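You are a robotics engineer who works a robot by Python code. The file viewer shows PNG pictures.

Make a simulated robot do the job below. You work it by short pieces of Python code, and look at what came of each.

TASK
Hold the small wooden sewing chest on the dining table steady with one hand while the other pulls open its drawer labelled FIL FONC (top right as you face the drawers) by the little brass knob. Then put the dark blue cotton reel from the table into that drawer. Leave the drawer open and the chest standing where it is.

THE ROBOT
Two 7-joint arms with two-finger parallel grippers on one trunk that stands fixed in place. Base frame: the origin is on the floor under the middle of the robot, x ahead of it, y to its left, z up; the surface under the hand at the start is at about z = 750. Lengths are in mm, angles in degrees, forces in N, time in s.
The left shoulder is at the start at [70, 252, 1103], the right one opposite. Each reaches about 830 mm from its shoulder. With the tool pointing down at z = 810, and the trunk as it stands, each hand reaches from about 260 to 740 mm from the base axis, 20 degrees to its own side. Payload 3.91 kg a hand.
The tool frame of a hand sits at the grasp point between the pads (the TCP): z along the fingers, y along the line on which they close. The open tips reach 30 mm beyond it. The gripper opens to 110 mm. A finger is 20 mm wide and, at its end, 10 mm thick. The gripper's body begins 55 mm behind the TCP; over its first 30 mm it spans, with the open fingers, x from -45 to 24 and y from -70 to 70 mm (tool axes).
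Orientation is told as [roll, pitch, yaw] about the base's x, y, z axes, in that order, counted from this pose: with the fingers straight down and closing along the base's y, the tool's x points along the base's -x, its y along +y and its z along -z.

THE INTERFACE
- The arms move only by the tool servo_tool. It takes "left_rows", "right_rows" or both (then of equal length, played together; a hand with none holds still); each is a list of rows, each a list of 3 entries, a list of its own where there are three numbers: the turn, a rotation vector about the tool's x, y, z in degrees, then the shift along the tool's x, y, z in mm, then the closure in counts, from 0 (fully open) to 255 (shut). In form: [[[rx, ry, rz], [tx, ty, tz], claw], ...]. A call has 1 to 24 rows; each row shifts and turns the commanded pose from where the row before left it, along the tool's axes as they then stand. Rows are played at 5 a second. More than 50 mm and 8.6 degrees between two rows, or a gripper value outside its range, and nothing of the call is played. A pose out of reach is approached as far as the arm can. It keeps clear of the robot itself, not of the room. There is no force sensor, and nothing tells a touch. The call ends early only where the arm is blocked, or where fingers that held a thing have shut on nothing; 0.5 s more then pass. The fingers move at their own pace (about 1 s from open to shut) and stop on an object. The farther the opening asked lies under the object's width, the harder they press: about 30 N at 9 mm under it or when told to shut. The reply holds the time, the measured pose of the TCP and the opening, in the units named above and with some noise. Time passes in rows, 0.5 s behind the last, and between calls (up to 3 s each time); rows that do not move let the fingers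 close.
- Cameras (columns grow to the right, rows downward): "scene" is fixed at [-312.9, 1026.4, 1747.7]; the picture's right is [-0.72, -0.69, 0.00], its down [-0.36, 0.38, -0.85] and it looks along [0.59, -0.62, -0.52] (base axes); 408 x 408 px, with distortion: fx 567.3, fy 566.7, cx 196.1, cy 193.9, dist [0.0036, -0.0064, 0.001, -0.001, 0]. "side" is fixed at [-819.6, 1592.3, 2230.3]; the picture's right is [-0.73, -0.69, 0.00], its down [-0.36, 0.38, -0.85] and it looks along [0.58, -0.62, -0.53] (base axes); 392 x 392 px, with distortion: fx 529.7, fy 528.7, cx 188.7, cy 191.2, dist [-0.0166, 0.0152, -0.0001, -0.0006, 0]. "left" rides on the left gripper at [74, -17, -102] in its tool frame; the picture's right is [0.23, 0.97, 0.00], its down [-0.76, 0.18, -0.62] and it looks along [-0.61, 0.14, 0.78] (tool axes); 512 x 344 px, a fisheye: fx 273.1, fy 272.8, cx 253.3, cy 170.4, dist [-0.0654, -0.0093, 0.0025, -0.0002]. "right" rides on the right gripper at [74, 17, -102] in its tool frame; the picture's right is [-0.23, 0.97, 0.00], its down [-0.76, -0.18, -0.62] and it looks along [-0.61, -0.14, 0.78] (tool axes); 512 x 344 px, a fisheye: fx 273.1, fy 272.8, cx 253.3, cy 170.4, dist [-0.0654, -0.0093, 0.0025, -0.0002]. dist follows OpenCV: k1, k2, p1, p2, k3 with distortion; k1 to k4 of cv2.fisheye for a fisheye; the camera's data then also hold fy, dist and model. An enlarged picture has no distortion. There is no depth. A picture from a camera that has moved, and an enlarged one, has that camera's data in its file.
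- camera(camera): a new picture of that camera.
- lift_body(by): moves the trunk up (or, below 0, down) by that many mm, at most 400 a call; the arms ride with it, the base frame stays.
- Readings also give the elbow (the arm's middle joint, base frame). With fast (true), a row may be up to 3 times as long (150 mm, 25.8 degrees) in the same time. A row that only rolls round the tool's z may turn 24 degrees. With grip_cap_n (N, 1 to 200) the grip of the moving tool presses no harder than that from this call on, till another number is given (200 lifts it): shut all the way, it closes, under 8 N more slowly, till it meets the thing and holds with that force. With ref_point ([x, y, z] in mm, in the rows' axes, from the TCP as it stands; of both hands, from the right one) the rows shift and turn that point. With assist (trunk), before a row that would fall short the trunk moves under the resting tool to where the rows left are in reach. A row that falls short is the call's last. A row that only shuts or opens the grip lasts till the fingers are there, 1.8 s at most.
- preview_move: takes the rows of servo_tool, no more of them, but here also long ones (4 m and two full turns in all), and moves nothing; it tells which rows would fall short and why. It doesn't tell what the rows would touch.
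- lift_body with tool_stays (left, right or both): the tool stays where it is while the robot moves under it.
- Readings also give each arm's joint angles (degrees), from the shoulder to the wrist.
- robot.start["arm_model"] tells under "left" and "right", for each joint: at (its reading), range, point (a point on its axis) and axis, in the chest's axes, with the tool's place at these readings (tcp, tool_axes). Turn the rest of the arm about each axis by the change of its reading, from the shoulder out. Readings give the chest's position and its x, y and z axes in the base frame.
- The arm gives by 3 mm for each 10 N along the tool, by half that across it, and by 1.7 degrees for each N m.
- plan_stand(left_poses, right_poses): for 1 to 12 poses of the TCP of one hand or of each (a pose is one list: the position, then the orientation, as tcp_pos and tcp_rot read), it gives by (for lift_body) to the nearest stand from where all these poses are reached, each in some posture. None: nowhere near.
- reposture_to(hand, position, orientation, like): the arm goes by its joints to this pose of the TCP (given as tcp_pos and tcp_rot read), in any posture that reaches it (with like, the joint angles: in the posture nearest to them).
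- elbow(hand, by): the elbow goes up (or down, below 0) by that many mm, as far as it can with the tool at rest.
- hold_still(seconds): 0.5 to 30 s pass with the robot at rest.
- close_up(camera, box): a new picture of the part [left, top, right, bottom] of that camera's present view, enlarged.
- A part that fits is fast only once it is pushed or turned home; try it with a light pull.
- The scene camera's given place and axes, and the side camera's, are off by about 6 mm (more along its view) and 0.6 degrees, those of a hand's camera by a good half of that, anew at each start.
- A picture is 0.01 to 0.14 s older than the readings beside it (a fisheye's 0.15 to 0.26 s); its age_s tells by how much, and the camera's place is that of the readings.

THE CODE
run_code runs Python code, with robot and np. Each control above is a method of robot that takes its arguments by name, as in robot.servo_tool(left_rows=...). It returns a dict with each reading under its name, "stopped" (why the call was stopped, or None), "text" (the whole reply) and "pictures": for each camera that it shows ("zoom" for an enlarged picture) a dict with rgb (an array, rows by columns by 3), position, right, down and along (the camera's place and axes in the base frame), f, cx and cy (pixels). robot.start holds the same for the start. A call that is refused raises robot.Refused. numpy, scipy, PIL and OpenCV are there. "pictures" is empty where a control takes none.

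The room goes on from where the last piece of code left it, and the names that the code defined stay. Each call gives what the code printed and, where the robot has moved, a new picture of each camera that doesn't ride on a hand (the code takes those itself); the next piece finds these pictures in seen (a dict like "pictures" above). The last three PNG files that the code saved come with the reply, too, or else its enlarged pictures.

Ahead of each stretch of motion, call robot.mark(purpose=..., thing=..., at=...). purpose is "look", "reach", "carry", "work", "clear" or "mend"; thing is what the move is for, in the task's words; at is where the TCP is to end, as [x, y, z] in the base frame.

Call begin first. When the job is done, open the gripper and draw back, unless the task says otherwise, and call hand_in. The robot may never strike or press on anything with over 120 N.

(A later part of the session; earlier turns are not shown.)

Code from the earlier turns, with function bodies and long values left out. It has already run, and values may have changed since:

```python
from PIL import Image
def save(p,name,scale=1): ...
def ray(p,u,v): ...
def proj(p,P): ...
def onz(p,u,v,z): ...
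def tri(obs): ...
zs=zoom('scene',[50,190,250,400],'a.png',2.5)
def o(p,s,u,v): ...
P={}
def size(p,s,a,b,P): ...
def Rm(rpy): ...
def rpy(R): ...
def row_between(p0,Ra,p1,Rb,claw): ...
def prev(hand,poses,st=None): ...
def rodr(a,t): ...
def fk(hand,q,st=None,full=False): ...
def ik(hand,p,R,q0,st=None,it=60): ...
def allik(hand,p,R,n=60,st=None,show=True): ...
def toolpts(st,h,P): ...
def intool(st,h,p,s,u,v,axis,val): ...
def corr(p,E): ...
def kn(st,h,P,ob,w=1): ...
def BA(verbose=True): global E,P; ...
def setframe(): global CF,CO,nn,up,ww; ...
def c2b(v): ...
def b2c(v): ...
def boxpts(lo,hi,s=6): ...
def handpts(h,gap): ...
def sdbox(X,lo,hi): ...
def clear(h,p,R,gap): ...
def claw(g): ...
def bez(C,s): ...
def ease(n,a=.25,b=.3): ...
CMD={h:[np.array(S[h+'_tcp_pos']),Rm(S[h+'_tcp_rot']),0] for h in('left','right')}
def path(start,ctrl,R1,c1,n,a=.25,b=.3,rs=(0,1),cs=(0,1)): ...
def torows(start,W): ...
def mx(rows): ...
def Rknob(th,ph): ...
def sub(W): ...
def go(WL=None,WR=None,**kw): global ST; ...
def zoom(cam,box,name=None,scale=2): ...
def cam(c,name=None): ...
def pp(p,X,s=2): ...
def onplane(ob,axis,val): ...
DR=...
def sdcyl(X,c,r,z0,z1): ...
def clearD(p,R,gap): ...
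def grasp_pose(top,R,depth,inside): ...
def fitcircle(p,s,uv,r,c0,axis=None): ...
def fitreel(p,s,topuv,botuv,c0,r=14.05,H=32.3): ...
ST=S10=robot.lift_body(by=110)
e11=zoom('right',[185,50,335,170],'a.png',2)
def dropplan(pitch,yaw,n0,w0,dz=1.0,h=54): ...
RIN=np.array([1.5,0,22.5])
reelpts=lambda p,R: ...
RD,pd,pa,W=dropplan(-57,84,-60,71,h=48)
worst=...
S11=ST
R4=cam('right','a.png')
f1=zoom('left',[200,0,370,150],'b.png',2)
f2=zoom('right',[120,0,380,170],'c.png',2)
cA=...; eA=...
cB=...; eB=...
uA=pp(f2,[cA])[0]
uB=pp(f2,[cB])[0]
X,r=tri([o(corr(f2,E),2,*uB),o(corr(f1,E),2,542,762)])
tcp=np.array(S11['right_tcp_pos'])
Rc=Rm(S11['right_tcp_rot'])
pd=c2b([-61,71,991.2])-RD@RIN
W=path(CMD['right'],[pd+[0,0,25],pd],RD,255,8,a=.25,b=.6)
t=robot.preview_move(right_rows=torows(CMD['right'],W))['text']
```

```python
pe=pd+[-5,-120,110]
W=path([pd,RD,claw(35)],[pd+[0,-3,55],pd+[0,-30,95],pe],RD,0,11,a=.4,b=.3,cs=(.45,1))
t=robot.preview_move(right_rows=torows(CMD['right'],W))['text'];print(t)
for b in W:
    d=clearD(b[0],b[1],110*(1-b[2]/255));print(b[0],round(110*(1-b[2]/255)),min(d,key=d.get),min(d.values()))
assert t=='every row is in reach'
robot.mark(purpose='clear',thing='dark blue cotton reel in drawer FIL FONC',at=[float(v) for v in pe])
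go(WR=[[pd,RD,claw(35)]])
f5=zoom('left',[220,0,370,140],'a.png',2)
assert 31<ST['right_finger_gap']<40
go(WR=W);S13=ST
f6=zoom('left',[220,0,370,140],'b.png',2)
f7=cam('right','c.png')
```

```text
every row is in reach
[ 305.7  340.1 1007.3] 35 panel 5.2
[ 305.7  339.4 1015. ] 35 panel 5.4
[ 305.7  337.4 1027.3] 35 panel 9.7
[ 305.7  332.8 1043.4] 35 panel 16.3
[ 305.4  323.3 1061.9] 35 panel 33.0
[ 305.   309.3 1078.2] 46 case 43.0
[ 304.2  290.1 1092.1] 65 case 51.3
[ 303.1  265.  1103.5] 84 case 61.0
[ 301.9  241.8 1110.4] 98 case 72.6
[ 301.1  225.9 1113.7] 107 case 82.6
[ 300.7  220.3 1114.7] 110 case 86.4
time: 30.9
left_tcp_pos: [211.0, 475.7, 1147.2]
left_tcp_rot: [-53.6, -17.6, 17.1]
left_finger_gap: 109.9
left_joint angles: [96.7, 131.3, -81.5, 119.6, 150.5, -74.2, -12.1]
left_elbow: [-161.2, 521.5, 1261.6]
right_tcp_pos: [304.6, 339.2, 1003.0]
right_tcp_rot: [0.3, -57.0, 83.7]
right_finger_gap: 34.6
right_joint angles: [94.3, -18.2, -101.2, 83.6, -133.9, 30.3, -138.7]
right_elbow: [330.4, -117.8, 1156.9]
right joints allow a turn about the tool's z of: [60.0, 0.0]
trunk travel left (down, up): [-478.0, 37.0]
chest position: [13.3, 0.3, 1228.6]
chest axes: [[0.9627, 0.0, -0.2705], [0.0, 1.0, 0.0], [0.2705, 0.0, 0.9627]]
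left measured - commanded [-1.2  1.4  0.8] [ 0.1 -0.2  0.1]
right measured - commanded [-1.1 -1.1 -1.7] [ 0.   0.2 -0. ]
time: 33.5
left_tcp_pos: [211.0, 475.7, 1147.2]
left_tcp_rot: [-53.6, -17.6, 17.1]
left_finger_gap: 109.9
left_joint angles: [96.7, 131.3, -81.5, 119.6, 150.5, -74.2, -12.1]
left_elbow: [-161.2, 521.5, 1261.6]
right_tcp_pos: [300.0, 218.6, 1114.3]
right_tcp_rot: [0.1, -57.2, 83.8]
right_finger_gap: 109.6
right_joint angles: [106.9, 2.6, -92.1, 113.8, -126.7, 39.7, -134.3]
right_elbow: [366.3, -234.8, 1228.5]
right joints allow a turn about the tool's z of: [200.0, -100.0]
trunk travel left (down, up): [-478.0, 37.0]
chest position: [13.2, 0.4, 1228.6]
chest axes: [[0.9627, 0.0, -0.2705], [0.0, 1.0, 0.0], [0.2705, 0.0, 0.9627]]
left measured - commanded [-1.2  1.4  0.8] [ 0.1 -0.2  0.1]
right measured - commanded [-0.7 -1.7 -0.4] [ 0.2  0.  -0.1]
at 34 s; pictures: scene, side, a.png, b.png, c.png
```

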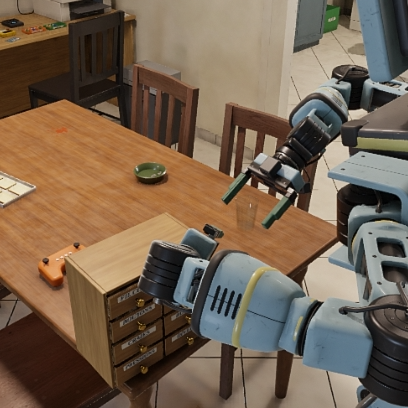

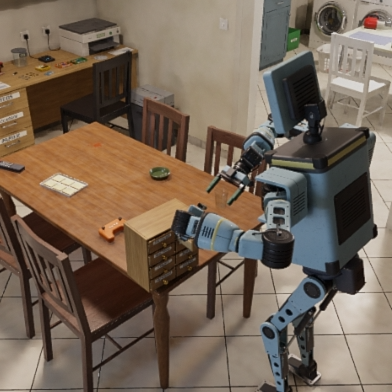

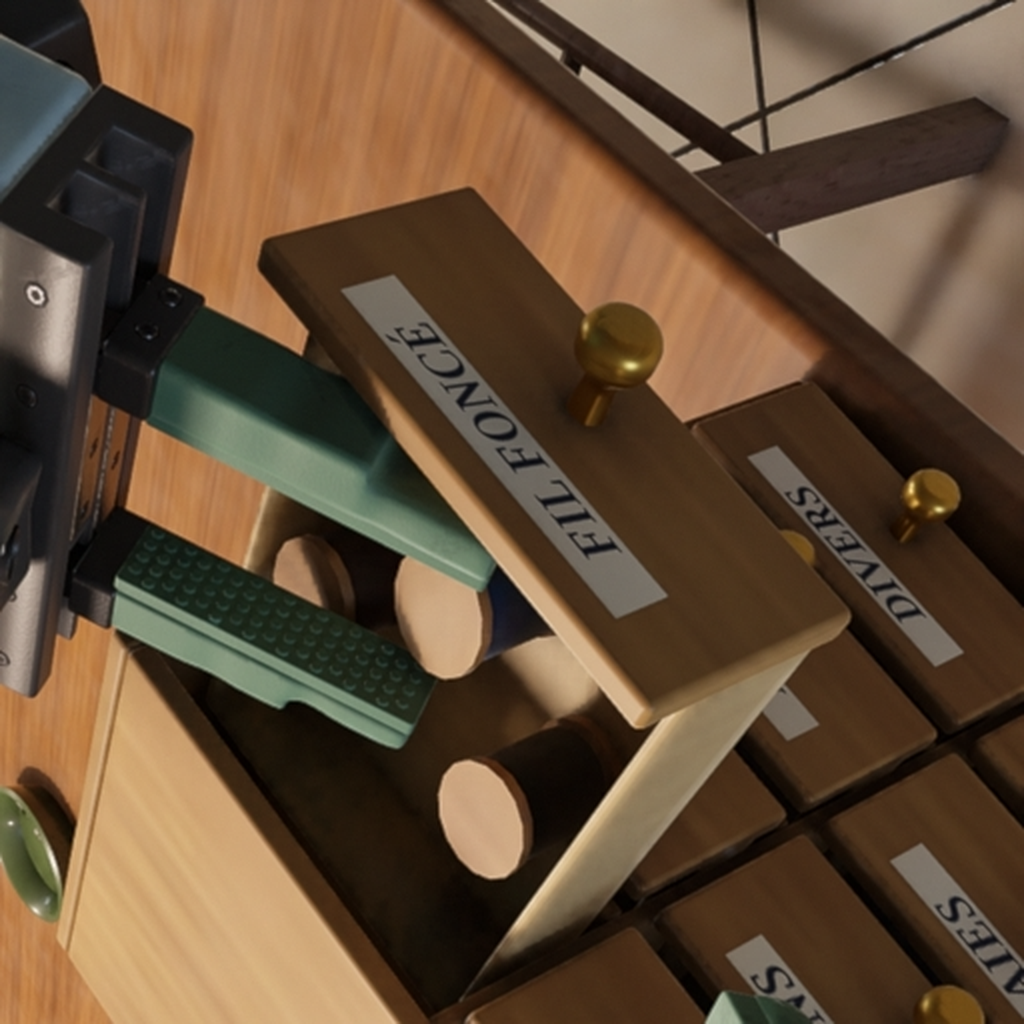

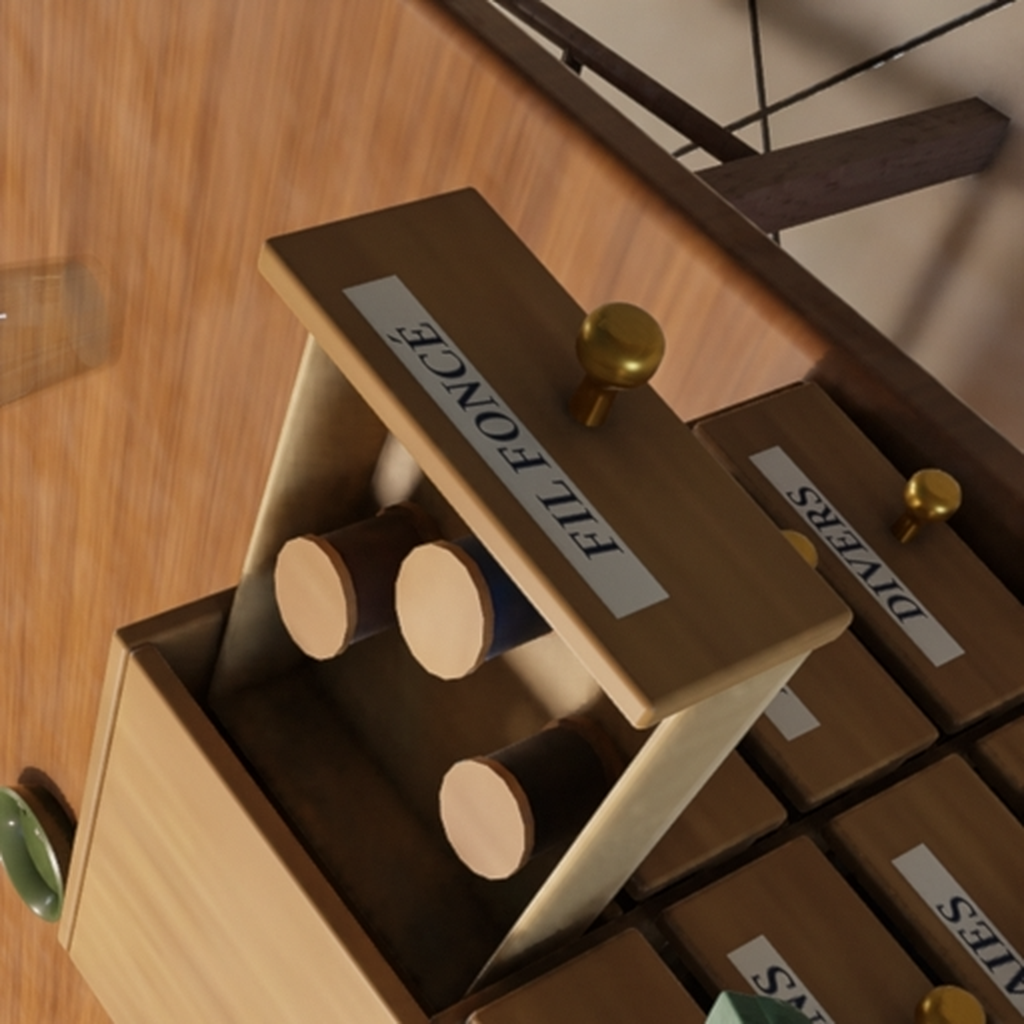

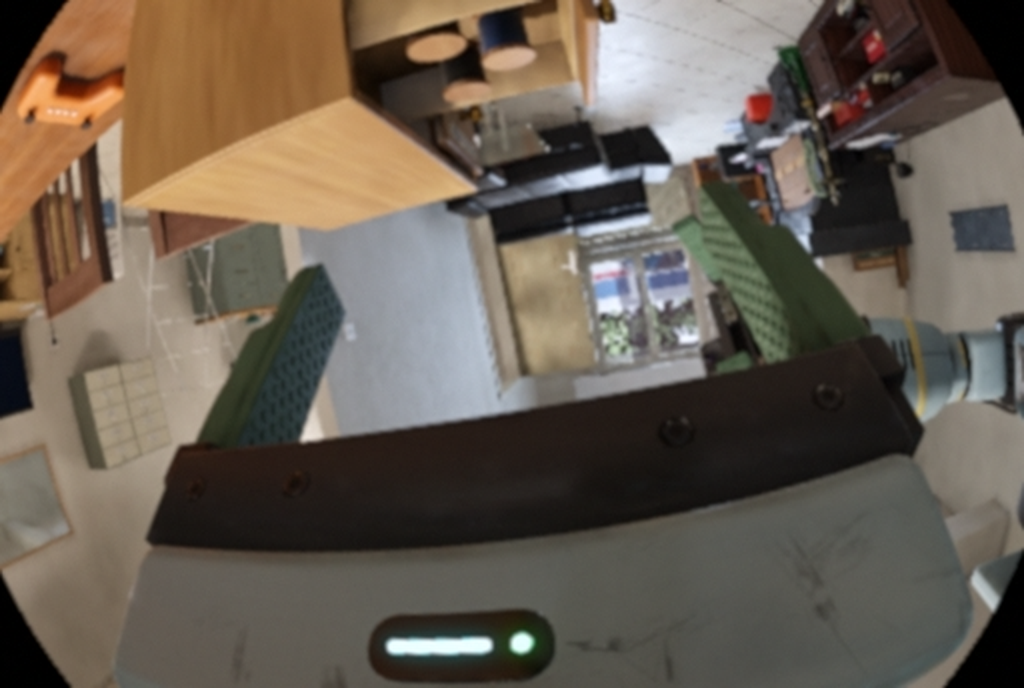

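```python
zz=zoom('scene',[50,190,250,400])
Image.fromarray(np.hstack([zs['rgb'],zz['rgb']]).astype(np.uint8)).resize((1632,816),Image.LANCZOS).save('a.png')
print('drawer out by',b2c(P['lab TR'])[0]-onplane(o(f6,2,342,291),2,P['lab TR'][2])[0],'blue reel top',onplane(o(f6,2,440,611),2,989))
```

```text
drawer out by 95.28673995508608 blue reel top [-60.9  69.9 989. ]
at 34 s; pictures: a.png
```

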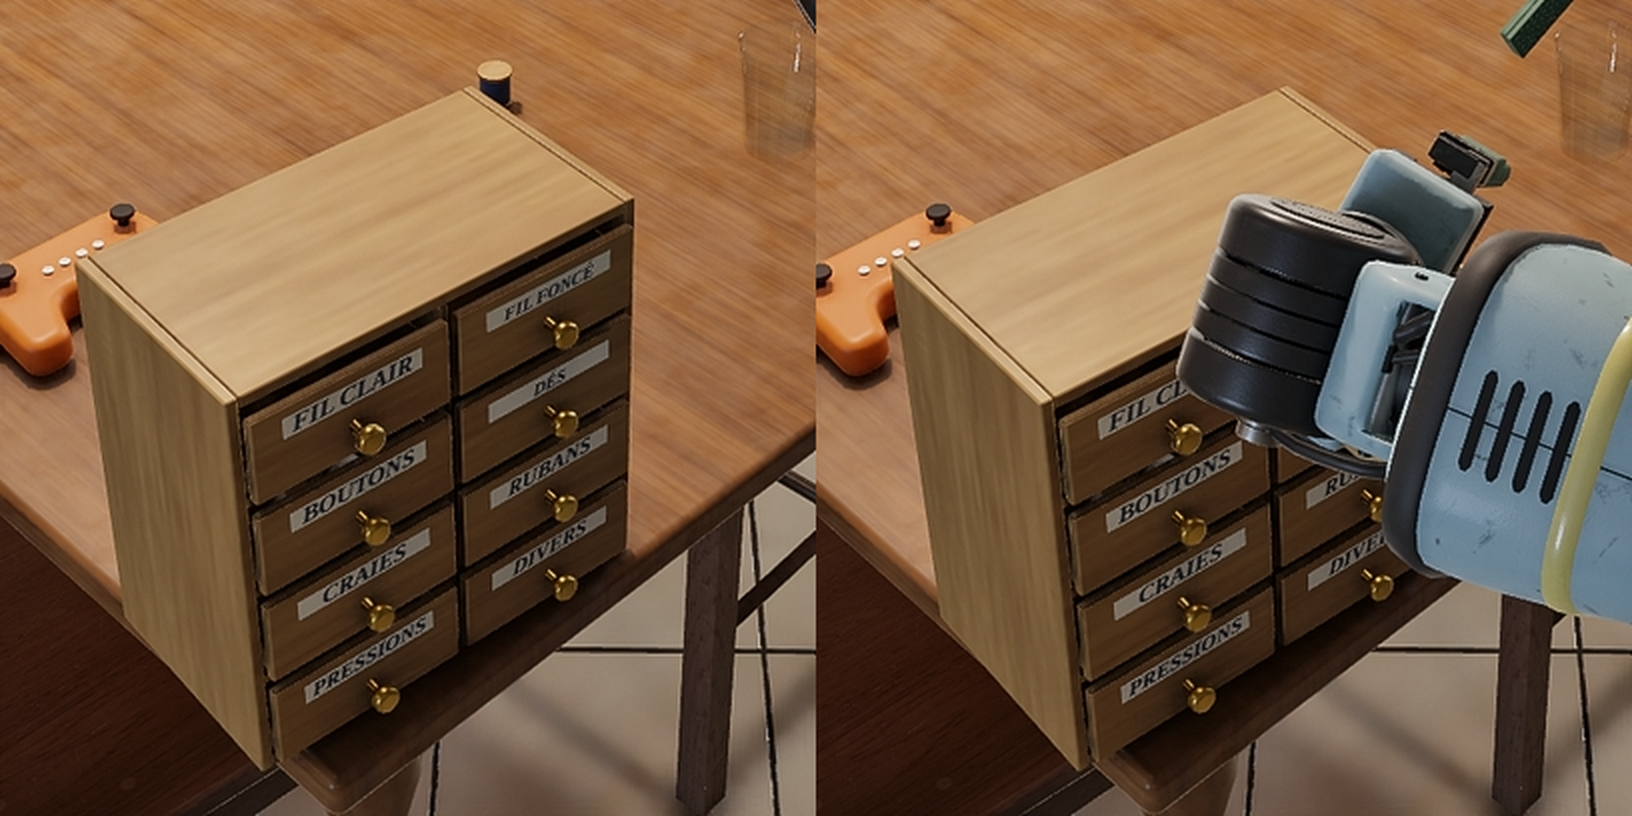

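Request:
hand_in()

```text
Handed in.
```

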